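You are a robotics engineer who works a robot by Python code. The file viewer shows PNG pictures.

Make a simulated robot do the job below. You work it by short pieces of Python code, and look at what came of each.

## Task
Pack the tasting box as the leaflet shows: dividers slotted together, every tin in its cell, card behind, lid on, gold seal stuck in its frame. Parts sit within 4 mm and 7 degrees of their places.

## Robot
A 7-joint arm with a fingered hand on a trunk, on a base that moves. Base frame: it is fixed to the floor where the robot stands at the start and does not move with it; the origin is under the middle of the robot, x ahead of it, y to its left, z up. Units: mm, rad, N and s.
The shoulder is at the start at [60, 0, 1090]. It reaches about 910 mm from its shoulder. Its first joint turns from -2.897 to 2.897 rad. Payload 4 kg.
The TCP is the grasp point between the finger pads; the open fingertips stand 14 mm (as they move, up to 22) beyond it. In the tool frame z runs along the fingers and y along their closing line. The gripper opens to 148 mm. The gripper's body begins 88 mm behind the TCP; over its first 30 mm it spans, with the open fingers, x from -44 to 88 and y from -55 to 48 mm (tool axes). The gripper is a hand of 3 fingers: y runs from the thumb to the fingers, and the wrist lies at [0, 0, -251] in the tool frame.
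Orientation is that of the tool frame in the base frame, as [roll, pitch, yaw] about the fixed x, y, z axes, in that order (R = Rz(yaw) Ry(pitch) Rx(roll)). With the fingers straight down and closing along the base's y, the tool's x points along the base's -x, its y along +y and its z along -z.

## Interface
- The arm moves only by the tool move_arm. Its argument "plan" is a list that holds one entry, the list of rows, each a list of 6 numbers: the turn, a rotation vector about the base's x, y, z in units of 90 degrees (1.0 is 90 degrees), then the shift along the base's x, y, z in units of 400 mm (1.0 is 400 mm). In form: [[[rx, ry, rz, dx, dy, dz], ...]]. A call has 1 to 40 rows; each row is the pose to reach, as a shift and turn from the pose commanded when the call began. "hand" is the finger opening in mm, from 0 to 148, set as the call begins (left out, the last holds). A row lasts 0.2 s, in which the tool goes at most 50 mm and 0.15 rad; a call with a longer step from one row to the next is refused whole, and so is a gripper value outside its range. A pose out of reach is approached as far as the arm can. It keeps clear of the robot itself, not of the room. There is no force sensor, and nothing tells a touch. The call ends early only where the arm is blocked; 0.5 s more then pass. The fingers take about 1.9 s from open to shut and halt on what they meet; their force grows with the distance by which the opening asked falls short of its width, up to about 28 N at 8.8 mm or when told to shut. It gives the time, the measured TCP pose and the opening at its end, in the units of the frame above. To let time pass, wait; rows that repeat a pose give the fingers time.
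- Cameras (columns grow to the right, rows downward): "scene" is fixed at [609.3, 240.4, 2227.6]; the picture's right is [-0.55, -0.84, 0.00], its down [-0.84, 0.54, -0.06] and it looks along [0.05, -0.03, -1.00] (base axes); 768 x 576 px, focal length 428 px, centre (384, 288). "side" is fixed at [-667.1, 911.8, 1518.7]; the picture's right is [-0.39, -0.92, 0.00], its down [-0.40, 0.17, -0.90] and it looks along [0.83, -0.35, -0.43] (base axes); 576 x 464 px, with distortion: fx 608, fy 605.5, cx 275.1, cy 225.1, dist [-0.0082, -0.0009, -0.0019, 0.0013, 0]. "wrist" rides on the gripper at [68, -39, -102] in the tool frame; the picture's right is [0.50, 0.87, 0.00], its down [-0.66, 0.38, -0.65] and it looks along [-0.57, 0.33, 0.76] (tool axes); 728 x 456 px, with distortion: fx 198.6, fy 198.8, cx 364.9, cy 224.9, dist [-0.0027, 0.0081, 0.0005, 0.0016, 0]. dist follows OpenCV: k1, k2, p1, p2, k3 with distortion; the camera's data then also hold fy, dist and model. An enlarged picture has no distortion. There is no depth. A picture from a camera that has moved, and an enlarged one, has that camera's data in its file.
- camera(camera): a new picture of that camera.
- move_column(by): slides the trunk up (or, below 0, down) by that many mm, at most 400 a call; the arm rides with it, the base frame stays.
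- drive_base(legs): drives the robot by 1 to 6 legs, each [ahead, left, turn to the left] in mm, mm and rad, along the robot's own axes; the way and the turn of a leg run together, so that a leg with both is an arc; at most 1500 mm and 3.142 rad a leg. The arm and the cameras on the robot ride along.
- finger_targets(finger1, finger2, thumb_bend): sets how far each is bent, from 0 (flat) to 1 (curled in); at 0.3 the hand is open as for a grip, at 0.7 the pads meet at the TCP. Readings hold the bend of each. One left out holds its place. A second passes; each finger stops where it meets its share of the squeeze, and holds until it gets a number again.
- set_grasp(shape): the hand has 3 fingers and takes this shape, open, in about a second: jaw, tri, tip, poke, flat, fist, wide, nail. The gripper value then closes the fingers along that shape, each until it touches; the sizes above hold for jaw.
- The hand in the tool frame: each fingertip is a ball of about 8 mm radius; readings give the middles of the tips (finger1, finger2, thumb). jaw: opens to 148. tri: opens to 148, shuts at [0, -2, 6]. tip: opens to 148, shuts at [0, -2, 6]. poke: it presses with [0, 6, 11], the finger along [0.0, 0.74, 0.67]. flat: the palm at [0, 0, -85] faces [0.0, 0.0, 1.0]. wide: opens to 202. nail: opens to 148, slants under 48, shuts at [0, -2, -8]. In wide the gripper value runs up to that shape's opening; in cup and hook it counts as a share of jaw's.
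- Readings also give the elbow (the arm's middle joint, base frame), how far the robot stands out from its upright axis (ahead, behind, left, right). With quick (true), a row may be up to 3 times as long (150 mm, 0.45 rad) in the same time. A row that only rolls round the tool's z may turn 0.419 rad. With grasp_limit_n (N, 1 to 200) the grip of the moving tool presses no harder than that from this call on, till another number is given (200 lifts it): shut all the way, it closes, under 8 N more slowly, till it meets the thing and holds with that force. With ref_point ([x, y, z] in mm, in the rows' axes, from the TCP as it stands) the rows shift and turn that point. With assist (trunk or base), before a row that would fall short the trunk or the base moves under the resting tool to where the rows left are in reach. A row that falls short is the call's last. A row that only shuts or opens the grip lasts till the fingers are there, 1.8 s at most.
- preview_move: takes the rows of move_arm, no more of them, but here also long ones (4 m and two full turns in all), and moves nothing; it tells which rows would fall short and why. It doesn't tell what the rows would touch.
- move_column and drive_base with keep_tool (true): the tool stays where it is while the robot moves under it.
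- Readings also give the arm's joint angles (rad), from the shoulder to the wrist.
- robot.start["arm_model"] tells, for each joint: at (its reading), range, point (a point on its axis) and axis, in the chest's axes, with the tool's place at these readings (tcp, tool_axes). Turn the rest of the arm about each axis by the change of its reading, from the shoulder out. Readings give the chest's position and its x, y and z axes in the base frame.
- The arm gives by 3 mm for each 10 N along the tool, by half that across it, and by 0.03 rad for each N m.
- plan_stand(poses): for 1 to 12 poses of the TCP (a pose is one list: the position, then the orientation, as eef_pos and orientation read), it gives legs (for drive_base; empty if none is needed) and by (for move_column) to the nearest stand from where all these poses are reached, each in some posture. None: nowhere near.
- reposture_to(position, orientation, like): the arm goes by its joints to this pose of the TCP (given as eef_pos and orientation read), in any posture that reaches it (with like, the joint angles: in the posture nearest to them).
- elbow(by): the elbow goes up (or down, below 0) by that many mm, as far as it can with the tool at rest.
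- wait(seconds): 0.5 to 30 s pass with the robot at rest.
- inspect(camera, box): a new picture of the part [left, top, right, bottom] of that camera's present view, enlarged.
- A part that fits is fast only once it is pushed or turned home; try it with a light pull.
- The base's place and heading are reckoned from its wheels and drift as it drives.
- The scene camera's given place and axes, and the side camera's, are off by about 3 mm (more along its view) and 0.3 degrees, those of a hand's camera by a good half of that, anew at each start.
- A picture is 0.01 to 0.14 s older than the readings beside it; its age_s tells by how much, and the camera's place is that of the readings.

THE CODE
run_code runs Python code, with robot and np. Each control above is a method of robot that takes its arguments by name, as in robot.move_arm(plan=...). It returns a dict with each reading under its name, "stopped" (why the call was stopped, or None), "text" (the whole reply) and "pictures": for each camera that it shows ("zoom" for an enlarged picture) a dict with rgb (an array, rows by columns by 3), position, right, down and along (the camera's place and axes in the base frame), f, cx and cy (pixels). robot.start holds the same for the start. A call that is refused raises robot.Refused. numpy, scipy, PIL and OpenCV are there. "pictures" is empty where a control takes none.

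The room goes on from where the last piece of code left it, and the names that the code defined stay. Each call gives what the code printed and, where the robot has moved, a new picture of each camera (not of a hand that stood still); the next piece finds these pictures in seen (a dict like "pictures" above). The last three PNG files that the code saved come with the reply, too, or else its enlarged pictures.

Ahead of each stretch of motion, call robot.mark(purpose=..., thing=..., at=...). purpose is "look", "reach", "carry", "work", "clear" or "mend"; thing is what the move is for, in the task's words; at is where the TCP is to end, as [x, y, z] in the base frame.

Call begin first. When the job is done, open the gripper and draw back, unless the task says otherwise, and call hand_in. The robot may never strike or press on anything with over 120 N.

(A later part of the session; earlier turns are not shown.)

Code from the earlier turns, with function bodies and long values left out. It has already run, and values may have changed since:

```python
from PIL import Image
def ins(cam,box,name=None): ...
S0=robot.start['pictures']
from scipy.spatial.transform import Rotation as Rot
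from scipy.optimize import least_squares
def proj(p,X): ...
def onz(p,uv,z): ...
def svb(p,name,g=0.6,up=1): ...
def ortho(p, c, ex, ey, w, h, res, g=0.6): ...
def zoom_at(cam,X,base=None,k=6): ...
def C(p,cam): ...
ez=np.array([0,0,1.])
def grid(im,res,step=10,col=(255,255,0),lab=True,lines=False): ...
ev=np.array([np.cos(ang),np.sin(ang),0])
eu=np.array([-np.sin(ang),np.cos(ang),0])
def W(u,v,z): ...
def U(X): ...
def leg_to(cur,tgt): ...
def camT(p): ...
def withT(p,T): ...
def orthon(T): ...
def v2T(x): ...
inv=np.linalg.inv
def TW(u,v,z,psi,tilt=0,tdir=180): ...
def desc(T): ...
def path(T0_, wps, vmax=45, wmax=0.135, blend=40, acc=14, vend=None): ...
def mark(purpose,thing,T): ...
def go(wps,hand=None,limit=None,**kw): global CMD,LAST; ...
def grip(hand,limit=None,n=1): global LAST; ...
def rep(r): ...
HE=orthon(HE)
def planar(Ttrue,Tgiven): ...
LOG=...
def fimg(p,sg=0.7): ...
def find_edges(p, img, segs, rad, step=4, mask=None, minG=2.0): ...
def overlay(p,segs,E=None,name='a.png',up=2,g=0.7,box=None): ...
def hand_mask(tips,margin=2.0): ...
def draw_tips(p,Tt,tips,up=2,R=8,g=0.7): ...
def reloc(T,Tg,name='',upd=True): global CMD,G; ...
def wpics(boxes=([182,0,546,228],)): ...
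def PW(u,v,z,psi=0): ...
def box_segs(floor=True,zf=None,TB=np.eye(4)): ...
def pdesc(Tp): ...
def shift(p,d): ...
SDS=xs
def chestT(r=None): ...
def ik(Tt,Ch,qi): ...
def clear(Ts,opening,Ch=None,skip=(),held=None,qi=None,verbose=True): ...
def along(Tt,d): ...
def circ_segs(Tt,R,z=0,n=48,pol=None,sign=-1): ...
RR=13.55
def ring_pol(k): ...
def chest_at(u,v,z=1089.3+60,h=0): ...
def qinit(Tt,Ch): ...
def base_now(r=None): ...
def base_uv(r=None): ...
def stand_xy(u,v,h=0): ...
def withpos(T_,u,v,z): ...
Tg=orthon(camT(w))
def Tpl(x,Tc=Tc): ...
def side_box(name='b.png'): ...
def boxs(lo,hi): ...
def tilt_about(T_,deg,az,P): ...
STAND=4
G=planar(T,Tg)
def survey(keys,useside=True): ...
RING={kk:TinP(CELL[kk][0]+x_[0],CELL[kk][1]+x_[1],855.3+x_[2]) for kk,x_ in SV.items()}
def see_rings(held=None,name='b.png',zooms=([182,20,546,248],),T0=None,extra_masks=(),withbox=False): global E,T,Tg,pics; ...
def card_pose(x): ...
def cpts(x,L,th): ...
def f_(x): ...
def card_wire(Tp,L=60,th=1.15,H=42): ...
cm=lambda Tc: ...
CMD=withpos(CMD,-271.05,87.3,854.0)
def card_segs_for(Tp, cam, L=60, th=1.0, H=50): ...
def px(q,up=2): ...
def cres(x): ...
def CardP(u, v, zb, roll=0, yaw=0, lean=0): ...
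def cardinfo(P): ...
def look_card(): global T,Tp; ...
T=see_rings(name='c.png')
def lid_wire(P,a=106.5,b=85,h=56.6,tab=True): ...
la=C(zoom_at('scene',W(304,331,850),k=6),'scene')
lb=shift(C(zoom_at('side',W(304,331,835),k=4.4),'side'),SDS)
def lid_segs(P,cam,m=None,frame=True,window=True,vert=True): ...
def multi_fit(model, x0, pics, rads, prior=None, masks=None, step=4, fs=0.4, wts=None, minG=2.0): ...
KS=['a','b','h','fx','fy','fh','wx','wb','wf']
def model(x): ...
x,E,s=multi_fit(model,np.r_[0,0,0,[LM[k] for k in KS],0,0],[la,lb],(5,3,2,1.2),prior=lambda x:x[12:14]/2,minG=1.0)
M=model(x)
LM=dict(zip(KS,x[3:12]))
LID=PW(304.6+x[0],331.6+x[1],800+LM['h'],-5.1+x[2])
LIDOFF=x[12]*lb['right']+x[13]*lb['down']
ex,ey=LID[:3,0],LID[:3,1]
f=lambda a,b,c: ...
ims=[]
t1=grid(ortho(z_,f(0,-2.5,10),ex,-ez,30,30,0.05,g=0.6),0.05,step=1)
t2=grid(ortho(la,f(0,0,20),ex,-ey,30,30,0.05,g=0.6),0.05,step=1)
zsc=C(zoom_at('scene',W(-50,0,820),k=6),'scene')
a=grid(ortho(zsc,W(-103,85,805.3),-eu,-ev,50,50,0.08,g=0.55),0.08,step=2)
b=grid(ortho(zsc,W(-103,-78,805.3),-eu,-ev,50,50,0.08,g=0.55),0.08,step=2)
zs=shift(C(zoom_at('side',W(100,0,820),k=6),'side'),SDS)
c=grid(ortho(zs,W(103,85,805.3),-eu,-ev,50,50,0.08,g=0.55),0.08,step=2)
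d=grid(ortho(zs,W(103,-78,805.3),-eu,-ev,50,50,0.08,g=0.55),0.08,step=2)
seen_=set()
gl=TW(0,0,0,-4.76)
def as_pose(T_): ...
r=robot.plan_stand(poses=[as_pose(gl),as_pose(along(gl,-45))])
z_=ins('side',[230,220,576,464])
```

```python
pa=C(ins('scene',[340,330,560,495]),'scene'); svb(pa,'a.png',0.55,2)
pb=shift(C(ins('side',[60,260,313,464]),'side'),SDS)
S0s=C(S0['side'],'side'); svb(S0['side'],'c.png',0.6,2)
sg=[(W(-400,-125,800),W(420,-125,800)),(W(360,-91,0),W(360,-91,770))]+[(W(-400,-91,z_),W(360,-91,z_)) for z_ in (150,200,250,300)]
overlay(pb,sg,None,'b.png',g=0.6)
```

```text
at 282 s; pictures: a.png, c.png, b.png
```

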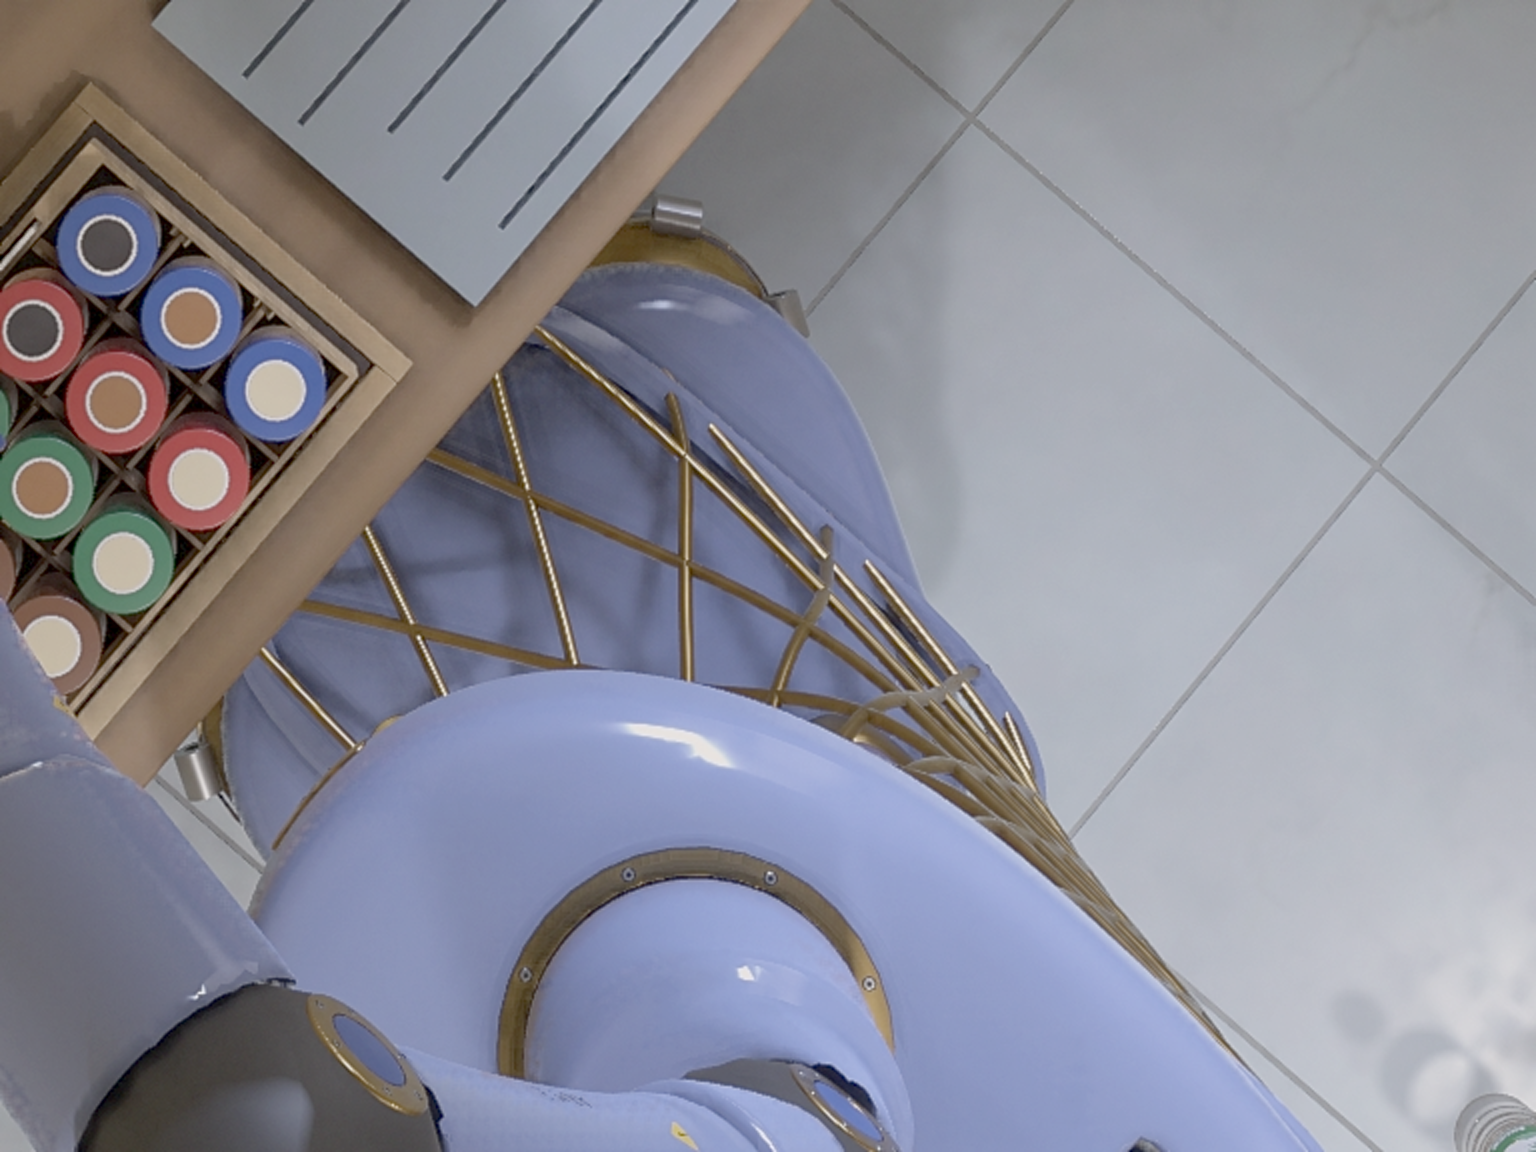

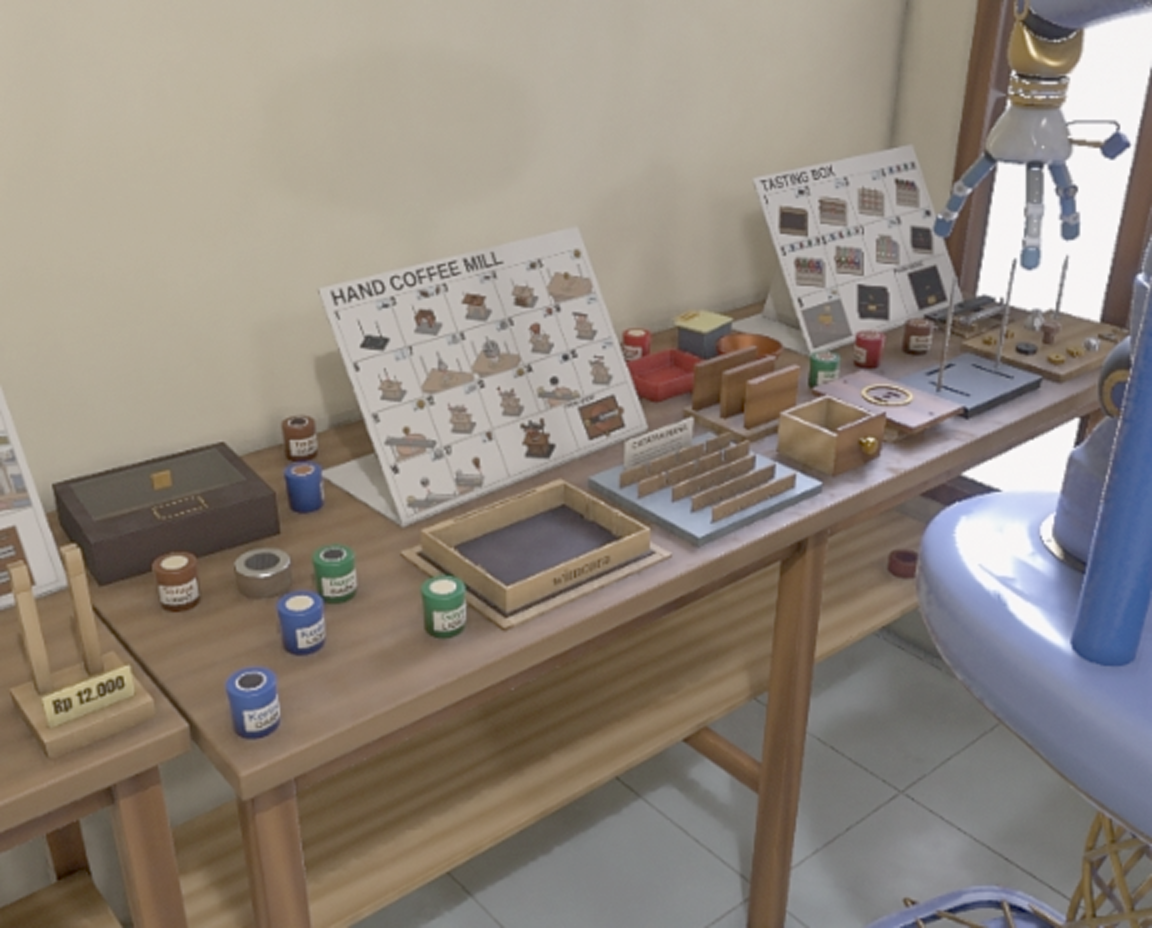

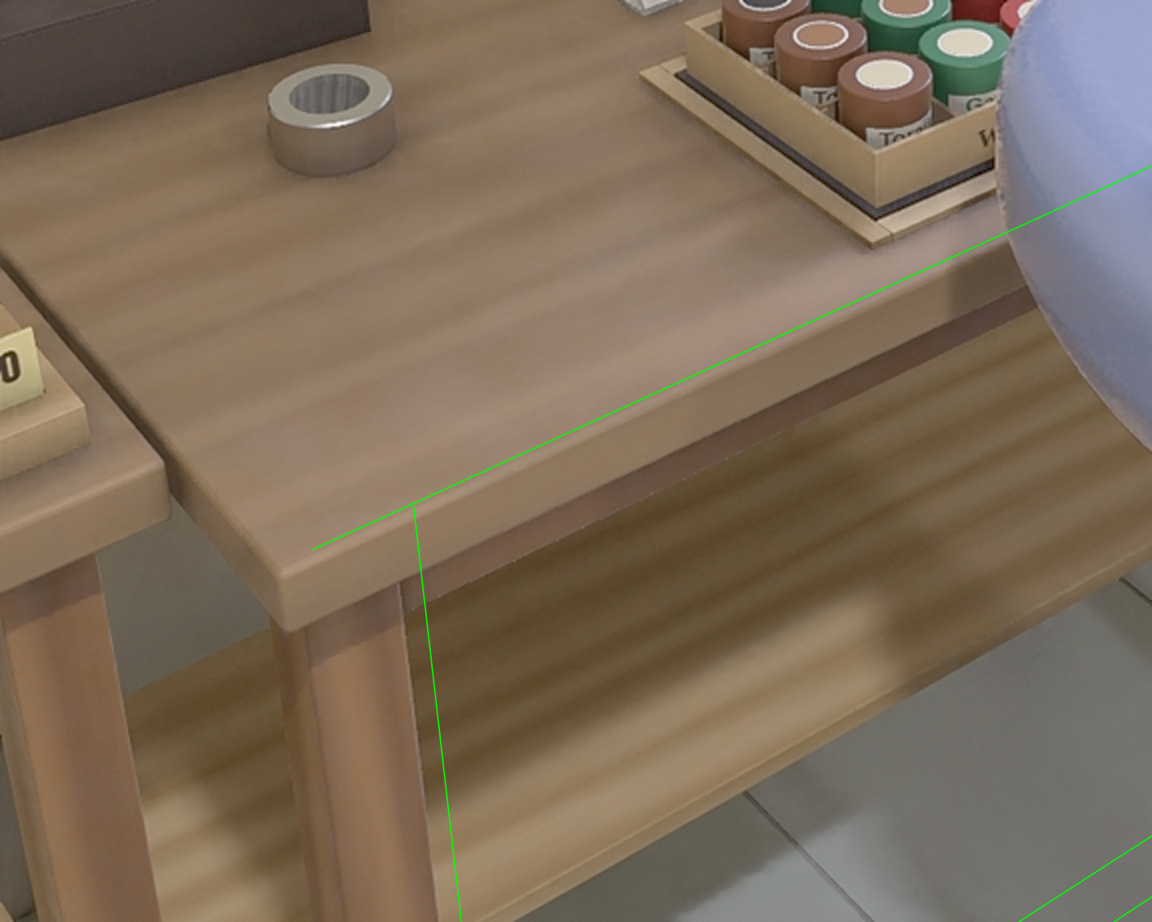

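```python
b0=base_uv()
for q in ((655,200),(703,205),(795,292),(808,333),(860,430),(925,600),(1045,790),(178,755),(195,800),(235,810),(262,870),(640,215)):
    out=[]
    for z_ in (60,130,200):
        X=U(onz(pa,px(q),z_))[:2]-b0[:2]; out.append((X.round(0).tolist(),round(np.linalg.norm(X))))
    print(q,out)
print(U(onz(pb,px((1152,545)),200)),U(onz(pb,px((480,915)),200)),U(onz(pb,px((800,745)),400)))
print(robot.start.keys()); print(robot.start['text'][:3000])
```

```text
(655, 200) [([-249.0, 151.0], 291), ([-249.0, 161.0], 297), ([-249.0, 172.0], 303)]
(703, 205) [([-269.0, 122.0], 295), ([-268.0, 134.0], 300), ([-267.0, 146.0], 304)]
(795, 292) [([-265.0, 32.0], 266), ([-264.0, 47.0], 268), ([-263.0, 62.0], 271)]
(808, 333) [([-248.0, 7.0], 249), ([-248.0, 22.0], 249), ([-248.0, 38.0], 251)]
(860, 430) [([-220.0, -66.0], 230), ([-221.0, -48.0], 226), ([-222.0, -30.0], 224)]
(925, 600) [([-159.0, -178.0], 239), ([-162.0, -156.0], 225), ([-165.0, -135.0], 213)]
(1045, 790) [([-113.0, -327.0], 346), ([-118.0, -301.0], 323), ([-122.0, -275.0], 301)]
(178, 755) [([269.0, 154.0], 310), ([252.0, 165.0], 301), ([236.0, 176.0], 294)]
(195, 800) [([285.0, 125.0], 311), ([268.0, 136.0], 300), ([250.0, 148.0], 291)]
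(235, 810) [([272.0, 99.0], 289), ([255.0, 111.0], 278), ([238.0, 124.0], 268)]
(262, 870) [([291.0, 57.0], 296), ([273.0, 71.0], 282), ([256.0, 85.0], 269)]
(640, 215) [([-234.0, 152.0], 279), ([-234.0, 163.0], 285), ([-235.0, 173.0], 292)]
[-332.84  186.27  200.  ] [219.85 192.24 200.  ] [ 99.05  12.21 400.  ]
dict_keys(['stopped', 'text', 'time', 'eef_pos', 'orientation', 'opening', 'shape', 'bend', 'fingertips', 'joint angles', 'elbow', 'trunk travel left (down, up)', 'robot x, y, heading', 'stands out', 'chest position', 'chest axes', 'pictures', 'arm_model'])
time: 0.0
eef_pos: [383.1, -103.2, 1136.0]
orientation: [3.141, -0.001, -3.14]
opening: 148.1
shape: jaw
bend: [0.3, 0.3, 0.3]
fingertips: [[70.5, 41.2, 5.7], [-71.1, 41.3, 5.7], [0.5, -81.7, 6.2]]
joint angles: [-0.049, -0.066, -0.339, 1.874, -0.023, 1.33, -1.855]
elbow: [73.4, -12.3, 1429.9]
trunk travel left (down, up): [-525.0, 65.0]
robot x, y, heading: [1.1, 0.1, 0.003]
stands out: [465.0, 285.0, 337.0, 261.0]
chest position: [0.1, 0.3, 1089.2]
chest axes: [[1.0, 0.0, 0.0], [0.0, 1.0, 0.0], [0.0, 0.0, 1.0]]
at 282 s; pictures: none, as the robot has not moved
```

```python
A3=(185,-353)
TOOL_IN_CHEST=inv(chestT())@CMD; b0=base_uv(); best=1e9
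for f_ in np.linspace(0,1,7):
    Ch=chest_at(b0[0]+f_*(A3[0]-b0[0]),b0[1]+f_*(A3[1]-b0[1])); clear([Ch@TOOL_IN_CHEST],16,Ch)
Ch=chest_at(*A3); T1=Ch@TOOL_IN_CHEST; print(desc(T1))
hl=along(gl,-30)
Ts=path(T1,[withpos(hl,296,315,916),hl],blend=20); Q=clear(Ts,26,Ch); print(len(Ts),Q[-1].round(2))
print(leg_to(base_now(),stand_xy(*A3)))
```

```text
ik err 0.0 q4 min 1.99 q7 0.07 0.07 []
ik err 0.0 q4 min 1.99 q7 0.07 0.07 []
ik err 0.0 q4 min 1.99 q7 0.07 0.07 []
ik err 0.0 q4 min 1.99 q7 0.07 0.07 []
ik err 0.0 q4 min 1.99 q7 0.07 0.07 []
ik err 0.0 q4 min 1.99 q7 0.07 0.07 []
ik err 0.0 q4 min 1.99 q7 0.07 0.07 []
[ 203.55  128.75  912.19   -2.48    0.28 -132.59]
ik err 0.0 q4 min 0.77 q7 0.08 0.27 [((13.3, 7, 29), 'tab')]
8 [-0.19  1.18 -0.    0.77  0.    1.19  0.27]
[45.90728531873334, 189.33840373325194, 0.006001391735852457]
at 282 s; pictures: none, as the robot has not moved
```

```python
mark('reach','lid',gl)
r=robot.drive_base(legs=[leg_to(base_now(),stand_xy(*A3))]); LAST=r; STAND=5; print(r['stopped'])
CMD=chestT()@TOOL_IN_CHEST; rep(r); print(base_uv())
pics=wpics(); Tg=orthon(camT(pics[0])); 
sg=sum([circ_segs(Tr,RR) for kk,Tr in RING.items()],[])+box_segs(False)+lid_wire(LID,LM['a'],LM['b'],LM['h'])
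overlay(withT(pics[0],CMD@HE),sg,None,'a.png',up=2)
```

```text
None
t 283.6 read [ 196.72  131.2   912.22   -2.74    0.12 -109.24] cmd [199.02 130.49 911.63  -2.86   0.31] open 15.7 tips [[19.1, 11.3, 6.3], [-19.4, 11.2, 5.5], [0.3, -11.5, 6.3]] q [-0.091, 0.574, -0.066, 1.983, 0.068, 0.586, 0.021] stop None
[ 183.47 -350.31   -0.46]
at 284 s; pictures: scene, wrist, side, a.png
```

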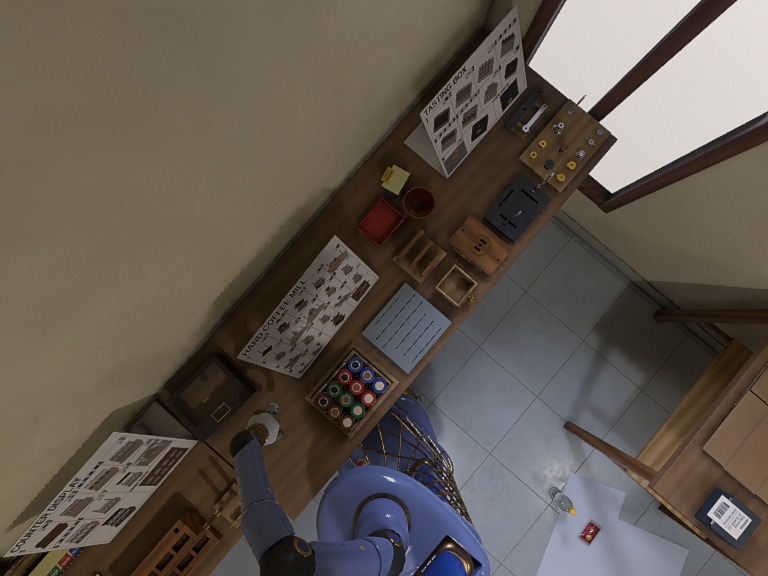

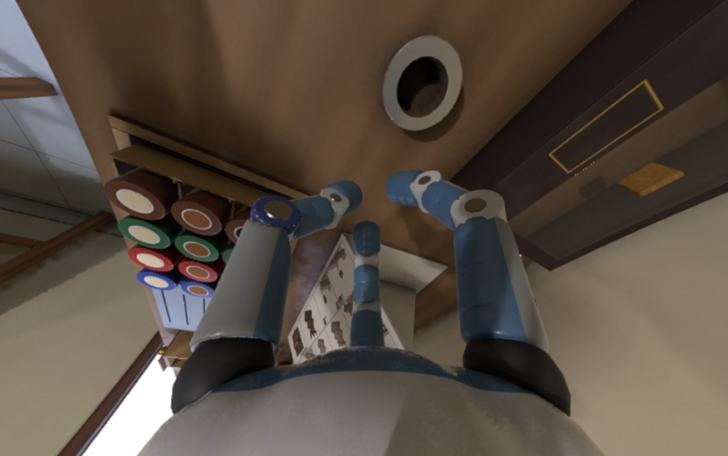

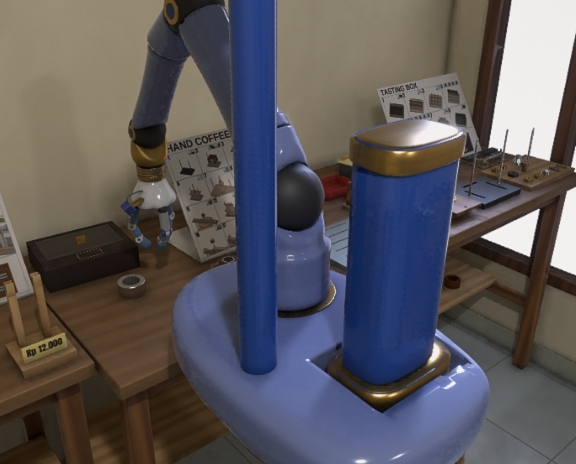

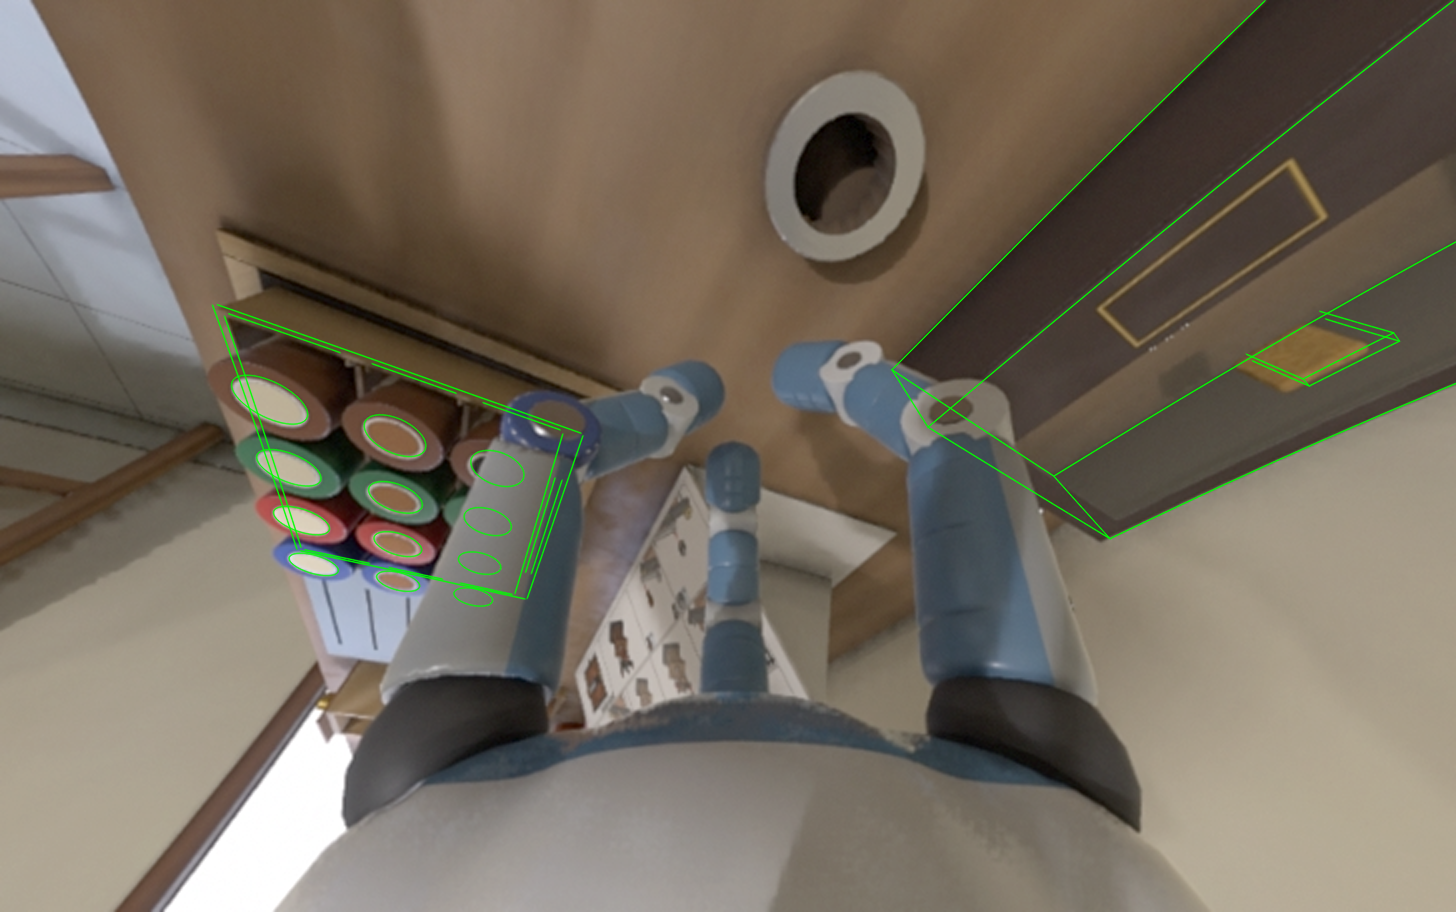

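```python
f=lambda a,b,c:(LID@[a,b,c,1])[:3]; m=LM
PTS=[(f(-m['fx'],m['fy']-m['fh'],0),(1293,161)),(f(-m['fx'],m['fy']+m['fh'],0),(1326,216)),(f(m['fx'],m['fy']+m['fh'],0),(1137,346)),(f(m['fx'],m['fy']-m['fh'],0),(1100,310)),
     (RING['brL'][:3,3],(271,400)),(RING['brM'][:3,3],(393,436)),(RING['grL'][:3,3],(288,467)),(RING['grM'][:3,3],(394,497))]
Tc=CMD@HE
s=least_squares(lambda x:np.r_[np.concatenate([proj(withT(pics[0],Tc@v2T(x)),X)-px(q) for X,q in PTS]),x[3:]/0.02],np.zeros(6)); T0=Tc@v2T(s.x); print(desc(T0@inv(HE)),s.fun.round(1))
def see_lid(P=None,T0=None,rings=False,zooms=([182,0,546,228],),name='a.png',rads=(5,3)):
    global pics,Tg,T,E
    P=LID if P is None else P
    pics=wpics(zooms); Tg=orthon(camT(pics[0])); Tc=CMD@HE if T0 is None else T0
    mm=hand_mask(LAST['fingertips'])(Tc); sg=lid_segs(P,withT(pics[0],Tc),vert=False)
    if rings: sg+=sum([circ_segs(Tr,RR,pol=ring_pol(kk)) for kk,Tr in RING.items()],[])
    pr=lambda x:0.1*np.r_[x[:3]/3,x[3:6]/0.01]
    x,E,s=multi_fit(lambda x:[(withT(pics[0],Tc@v2T(x)),sg)],np.zeros(6),pics[:1],rads,prior=pr,masks=[mm],minG=1.0)
    x,E,s=multi_fit(lambda x:[(withT(p,Tc@v2T(x)),sg) for p in pics],x,pics,(2.5,1.5),prior=pr,masks=[mm]*len(pics),minG=1.0)
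    T=Tc@v2T(x); print('tool',desc(T@inv(HE)),'minus cmd',desc(T@inv(HE))[:4]-desc(CMD)[:4])
    overlay(withT(pics[0],T),sg+lid_wire(P,m['a'],m['b'],m['h'])[12:],E[0],name,up=2,g=0.55); return T
T=see_lid(T0=T0,rings=True,zooms=([440,20,728,200],[80,150,260,320]),rads=(3,2))
```

```text
[203.42 132.43 912.16  -2.56   0.19  44.22] [-0.4 -0.1  0.3  0.7  0.4 -0.3 -0.  -0.7 -0.3  0.3  0.   0.3  0.4 -0.2 -0.3 -0.3 -0.1 -0.1 -0.5]
fit n [809] med 0.244
fit n [811, 136, 606] med 0.241
tool [ 203.51  131.61  912.05   -2.68    0.09 -115.6 ] minus cmd [4.49 1.13 0.42 0.18]
at 284 s; pictures: a.png
```

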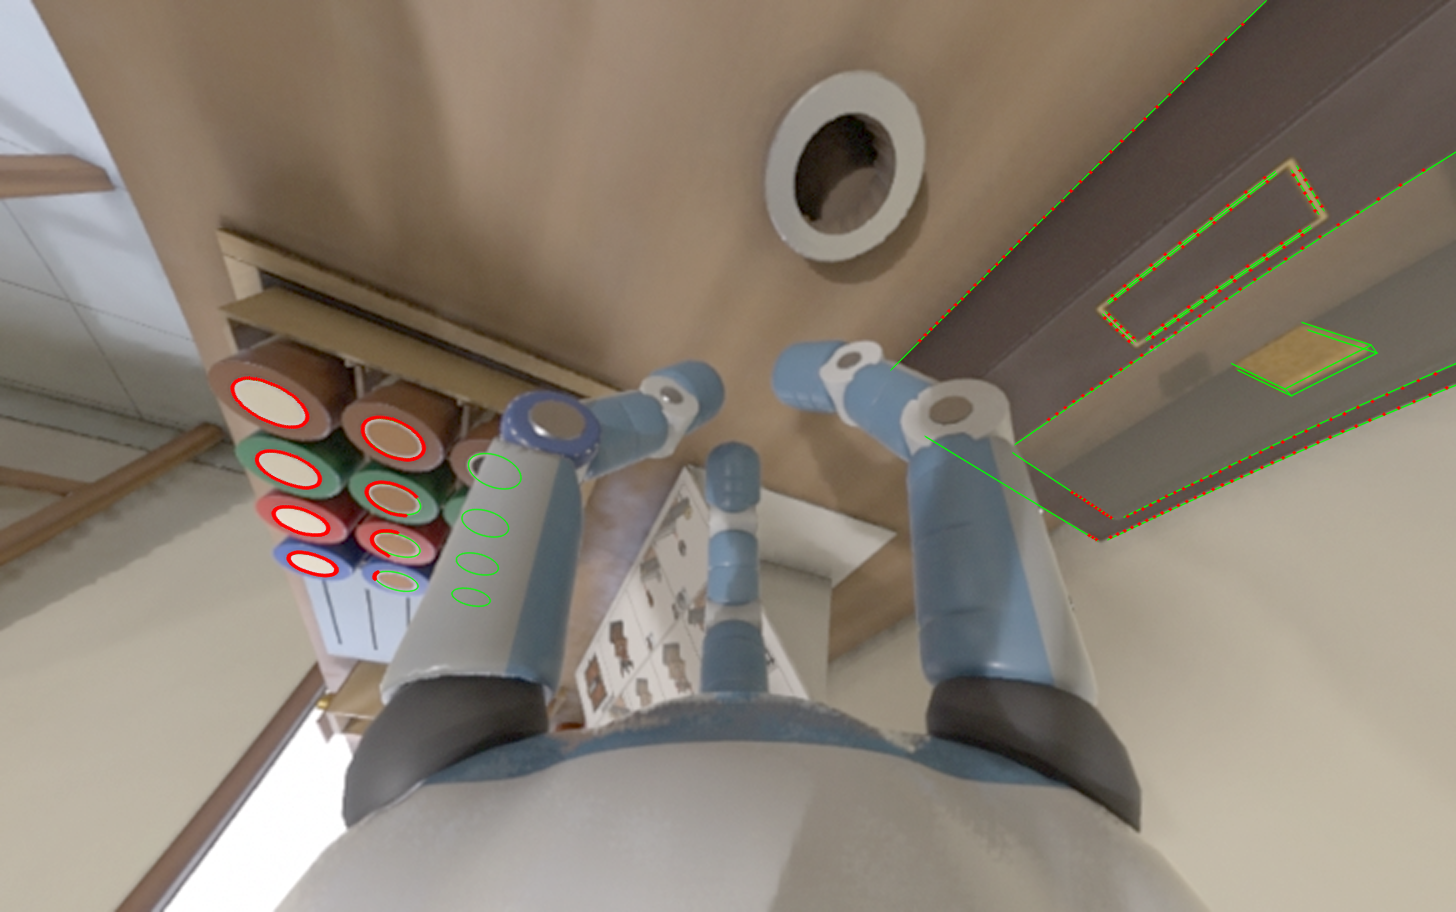

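```python
G=planar(T,Tg); reloc(T,Tg,'A3'); print(base_uv())
hl=along(gl,-10)
wps=[withpos(hl,302,328,916),(hl,18)]
Ts=path(CMD,wps,blend=18); clear(Ts,26); print([desc(t_)[:3].round(0).tolist() for t_ in Ts])
mark('reach','lid',gl)
r=go(wps,hand=26,blend=18)
T=see_lid()
```

```text
vision [ 203.51  131.61  912.05   -2.68    0.09 -115.6 ] | minus cmd [4.49 1.13 0.42 0.18]
[ 185.83 -348.72   -0.33]
ik err 0.0 q4 min 0.8 q7 0.09 0.27 [((-0.9, 8, 29), 'tab'), ((12.1, 8, 14), 'lid')]
[[209.0, 142.0, 912.0], [220.0, 164.0, 913.0], [237.0, 199.0, 913.0], [257.0, 239.0, 914.0], [278.0, 279.0, 915.0], [294.0, 312.0, 916.0], [301.0, 327.0, 909.0], [304.0, 333.0, 895.0], [304.0, 335.0, 886.0]]
t 285.8 read [302.5  335.38 885.13  -4.55   0.07 116.1 ] cmd [304.46 335.   886.08  -4.76   0.  ] open 24.9 tips [[17.6, 9.8, 5.9], [-18.1, 10.3, 5.4], [0.1, -21.0, 5.4]] q [-0.215, 1.194, -0.072, 0.812, 0.072, 1.138, 0.236] stop None
fit n [235] med 0.28
fit n [240, 167] med 0.276
tool [306.53 335.09 886.13  -4.66   0.26  52.96] minus cmd [2.06 0.08 0.04 0.1 ]
at 286 s; pictures: scene, wrist, side, a.png
```

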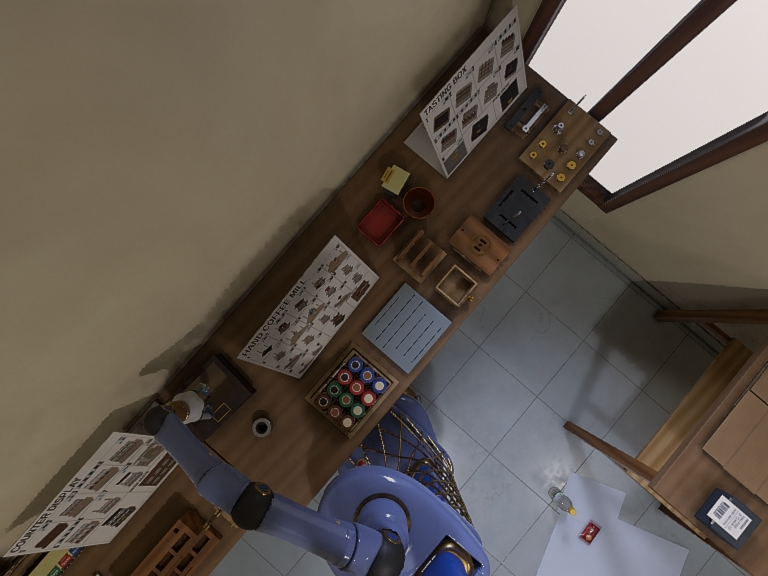

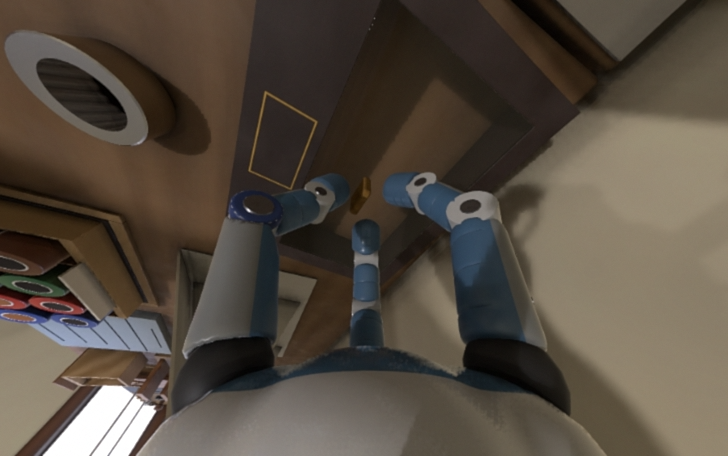

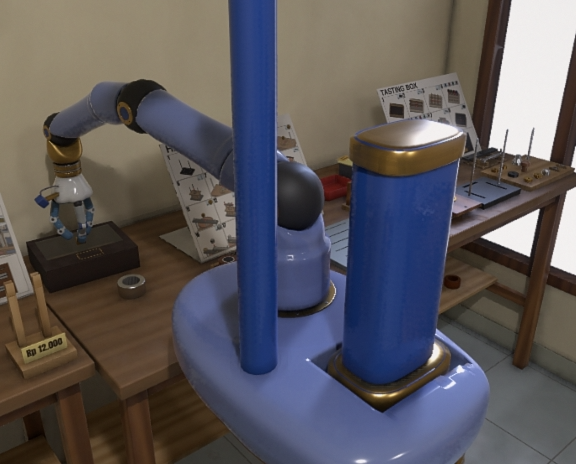

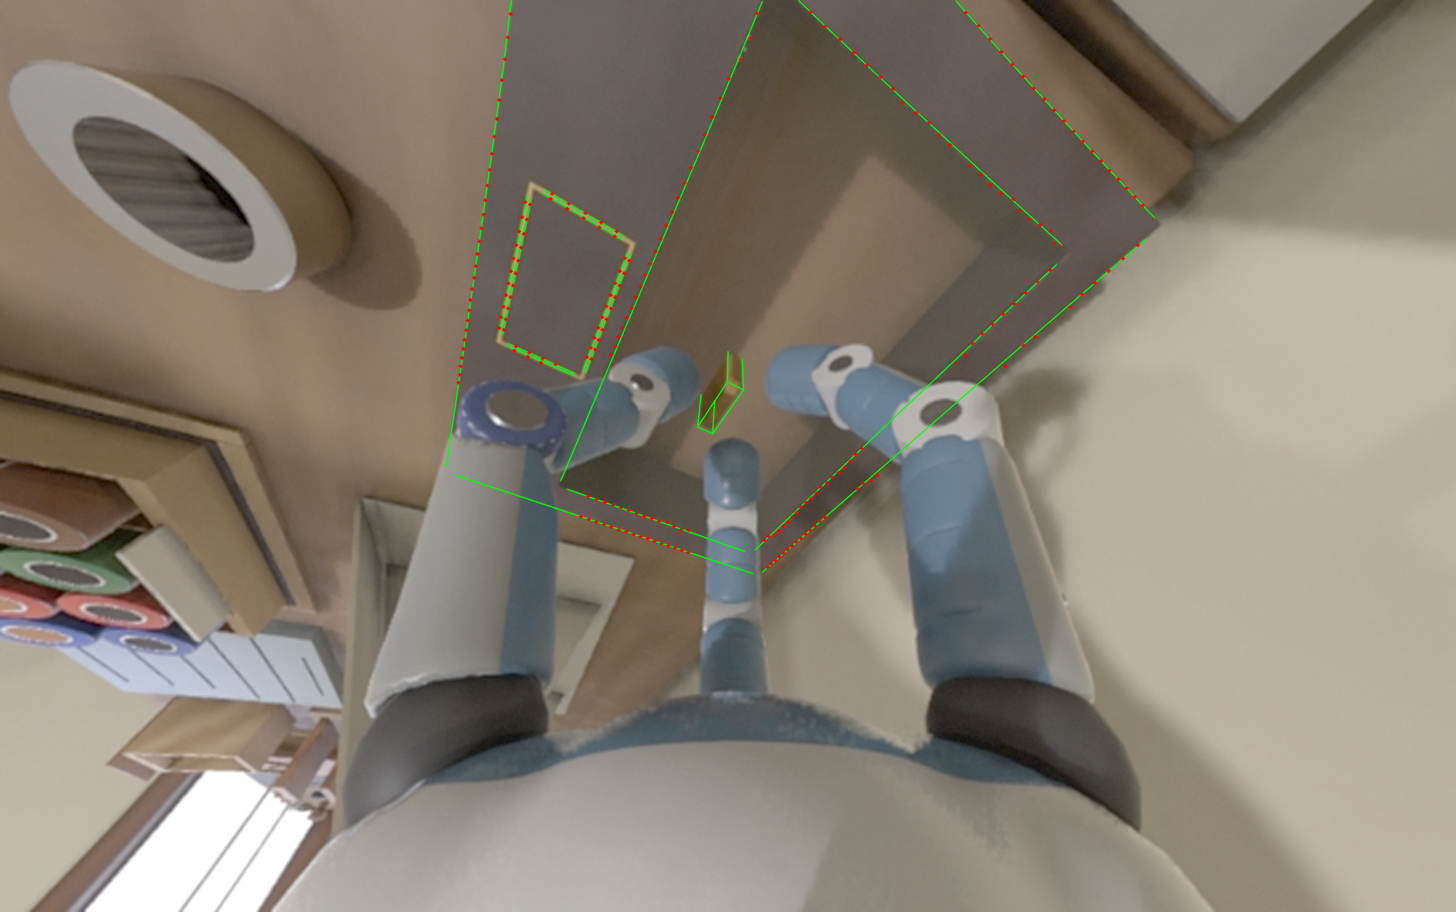

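```python
reloc(T,Tg,'over tab')
r=go([(along(gl,0.3),6)])
T=see_lid()
Tt=T@inv(HE); print((inv(LID)@Tt)[:3,3])
z_=shift(shift(C(zoom_at('side',f(0,0,20),k=6),'side'),SDS),LIDOFF)
a=draw_tips(z_,Tt,LAST['fingertips']); 
try: Image.fromarray(a).save('b.png')
except Exception as e: print(e); svb(z_,'b.png',0.6,2)
z2=ins('wrist',[310,150,420,250]); overlay(withT(z2,T),lid_wire(LID)[12:],None,'c.png',g=0.55)
```

```text
vision [306.53 335.09 886.13  -4.66   0.26  52.96] | minus cmd [2.06 0.08 0.04 0.1 ]
t 286.7 read [ 302.04  335.45  876.26   -4.55    0.11 -152.43] cmd [304.46 335.   875.78  -4.76   0.  ] open 24.9 tips [[17.6, 9.8, 5.9], [-18.1, 10.3, 5.4], [0.1, -21.0, 5.4]] q [-0.211, 1.208, -0.07, 0.817, 0.072, 1.117, 0.23] stop None
fit n [224] med 0.289
fit n [229, 141] med 0.334
tool [303.61 335.33 876.    -4.76   0.29  -3.16] minus cmd [-0.85  0.32  0.22  0.  ]
[ 0.82  3.39 18.92]
at 287 s; pictures: scene, wrist, side, a.png, b.png, c.png
```

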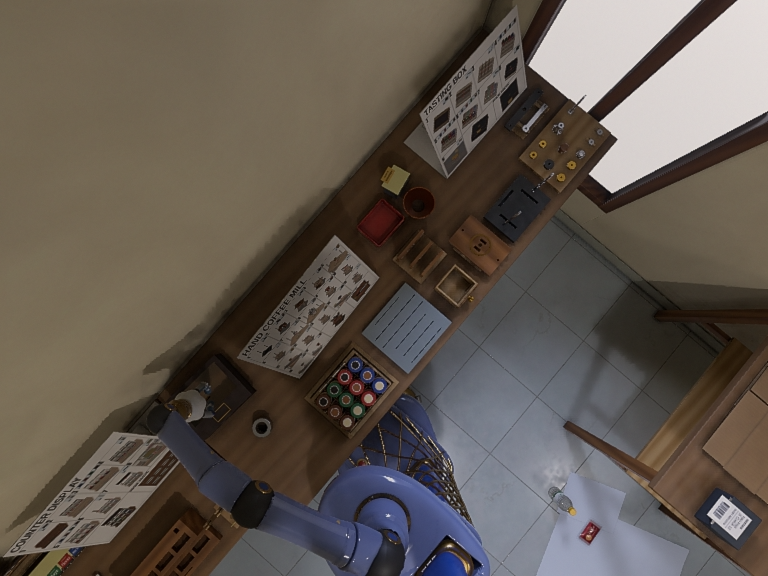

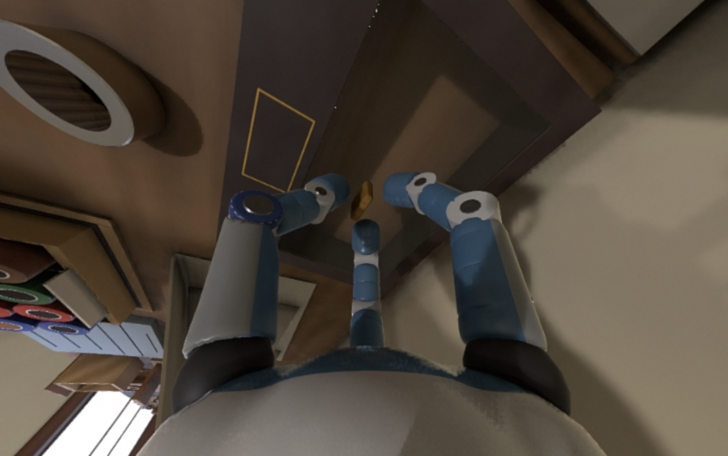

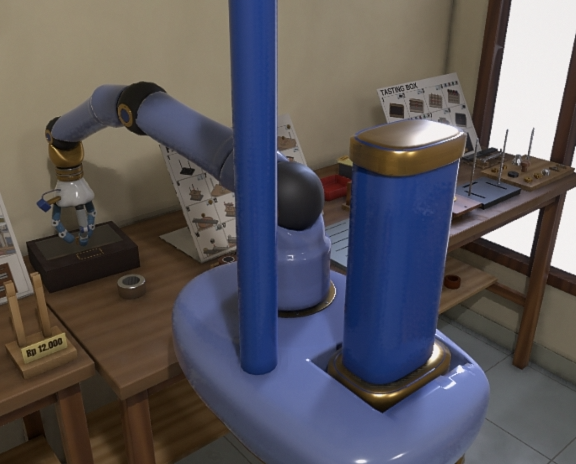

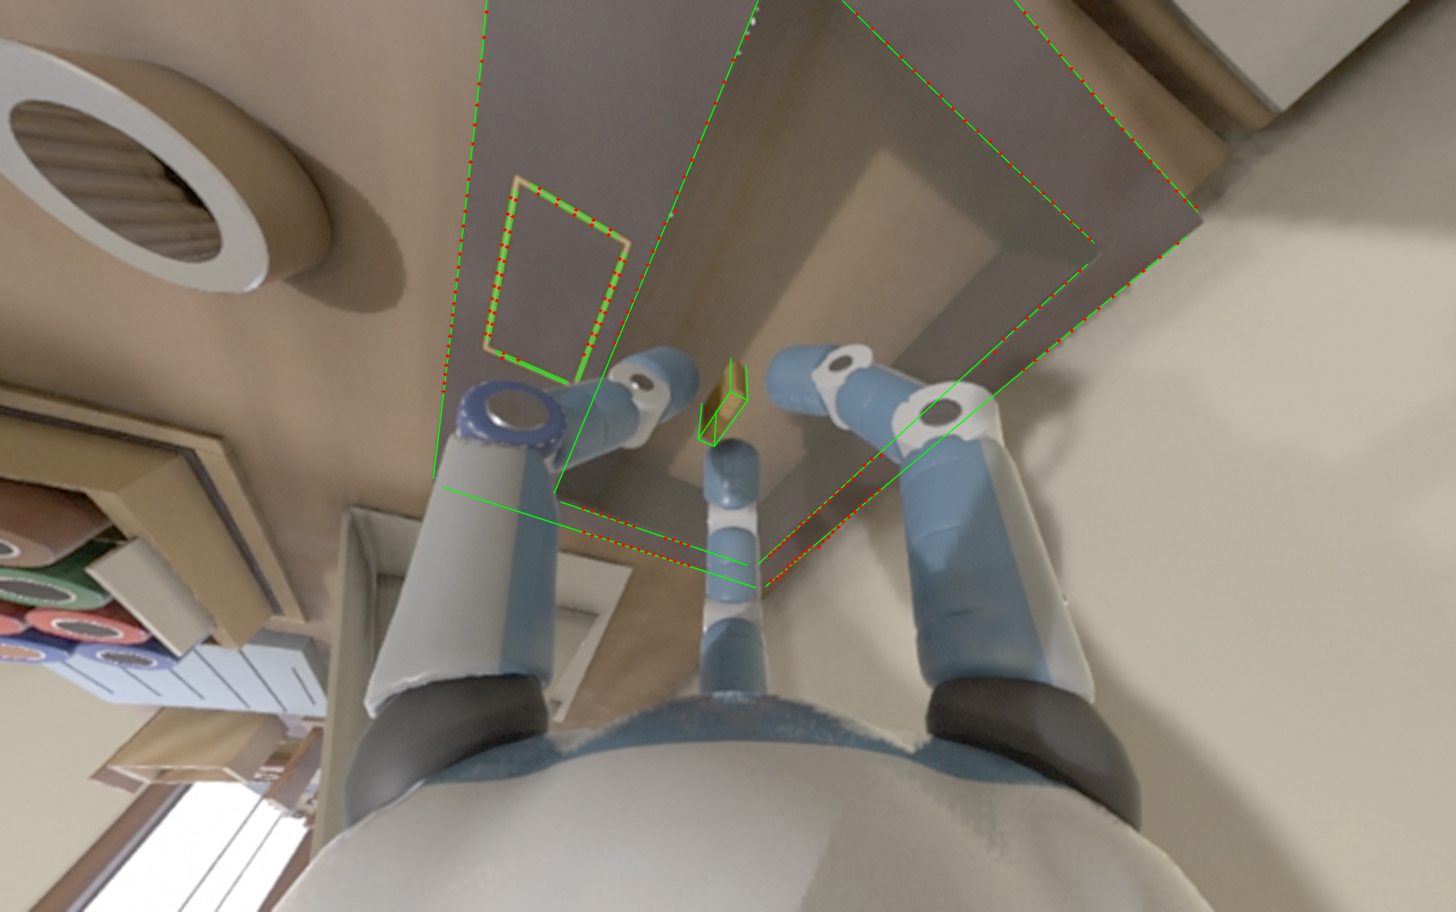

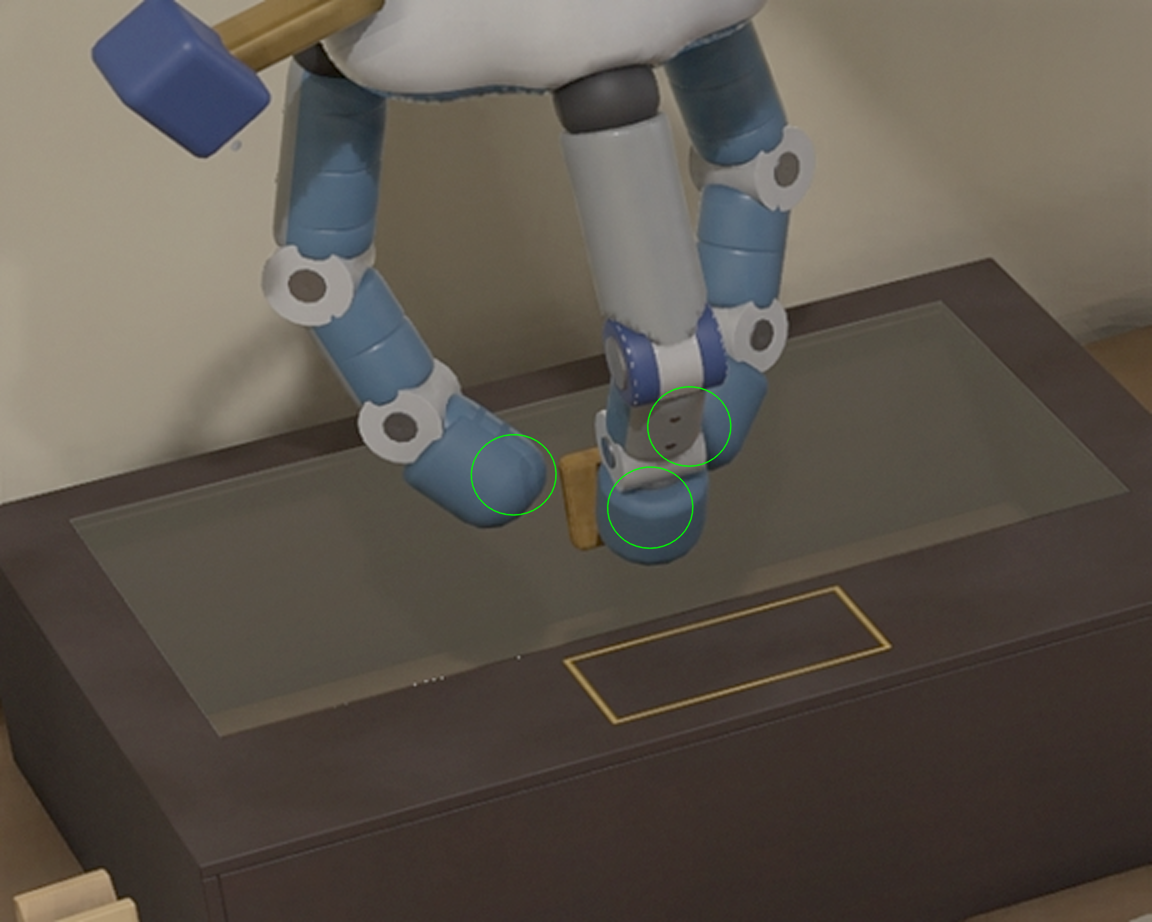

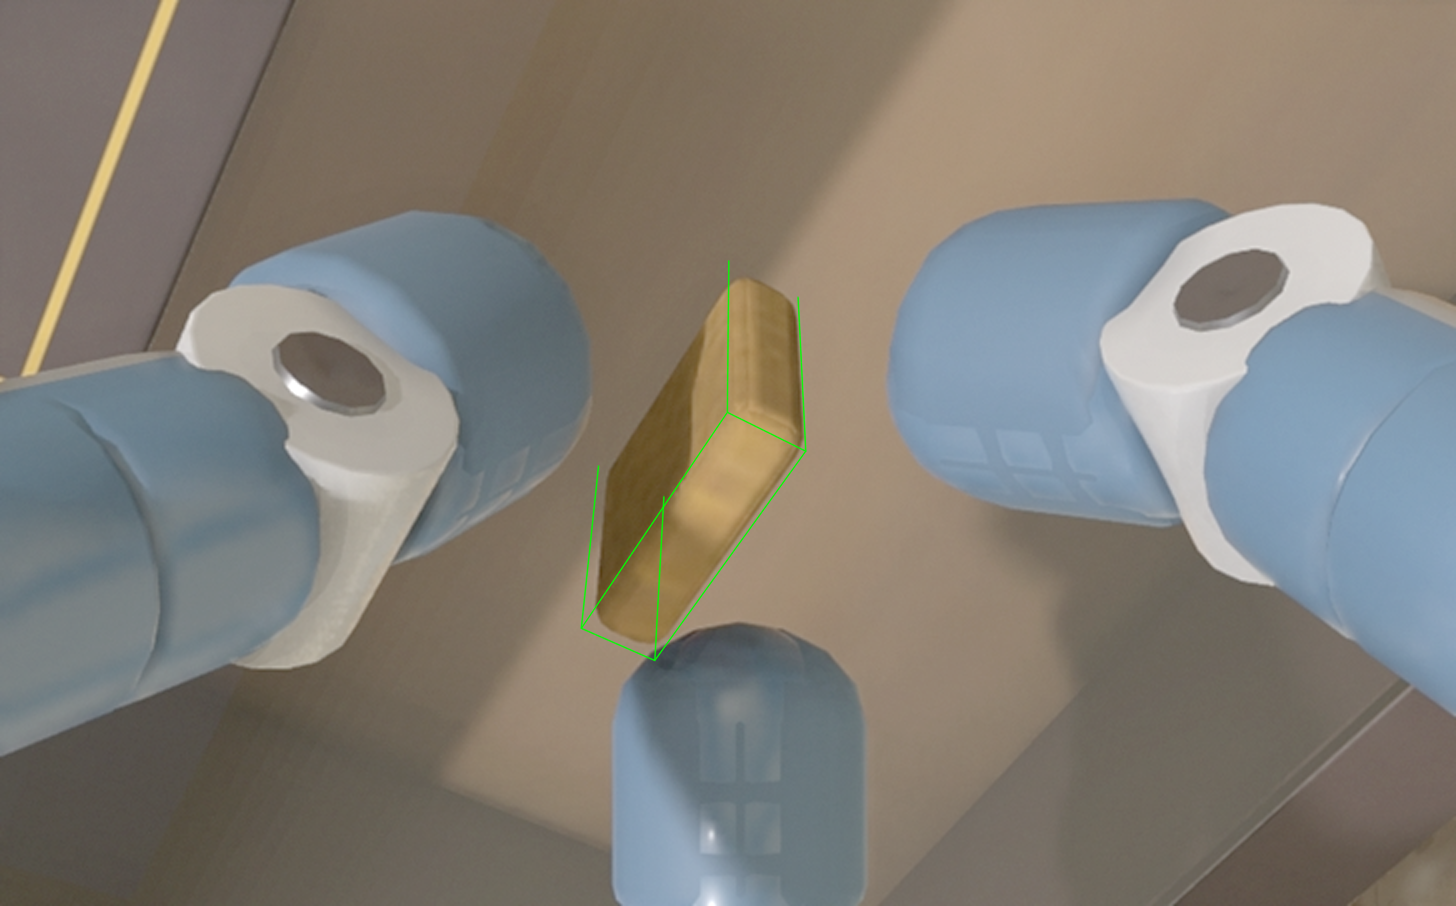

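```python
reloc(T,Tg,'at tab')
r=grip(0,limit=20)
Tc=CMD@HE
T=see_lid(); INL=inv(T@inv(HE))@LID; print(INL.round(3))
z2=ins('wrist',[310,150,420,250]); overlay(withT(z2,T),lid_wire(LID)[12:],None,'c.png',g=0.55)
z_=shift(shift(C(zoom_at('side',f(0,0,-10),k=4.4),'side'),SDS),LIDOFF); overlay(z_,lid_wire(LID,m['a'],m['b'],m['h']),None,'b.png',g=0.55)
```

```text
vision [303.61 335.33 876.    -4.76   0.29  -3.16] | minus cmd [-0.85  0.32  0.22  0.  ]
t 288.0 read [301.77 336.08 876.18  -4.55   0.07 116.1 ] cmd [303.61 335.33 876.    -4.76   0.29] open 4.5 tips [[5.6, 4.9, 5.6], [-6.7, 4.5, 5.0], [-0.2, -12.7, 5.8]] q [-0.211, 1.21, -0.07, 0.815, 0.072, 1.119, 0.23] stop None
fit n [240] med 0.269
fit n [236, 157] med 0.296
tool [303.58 335.46 875.17  -4.68   0.55  -1.19] minus cmd [-0.04  0.13 -0.82  0.08]
[[-1.   -0.   -0.    0.86]
 [-0.    1.   -0.01 -3.35]
 [ 0.   -0.01 -1.   18.12]
 [ 0.    0.    0.    1.  ]]
at 288 s; pictures: scene, wrist, side, a.png, c.png, b.png
```

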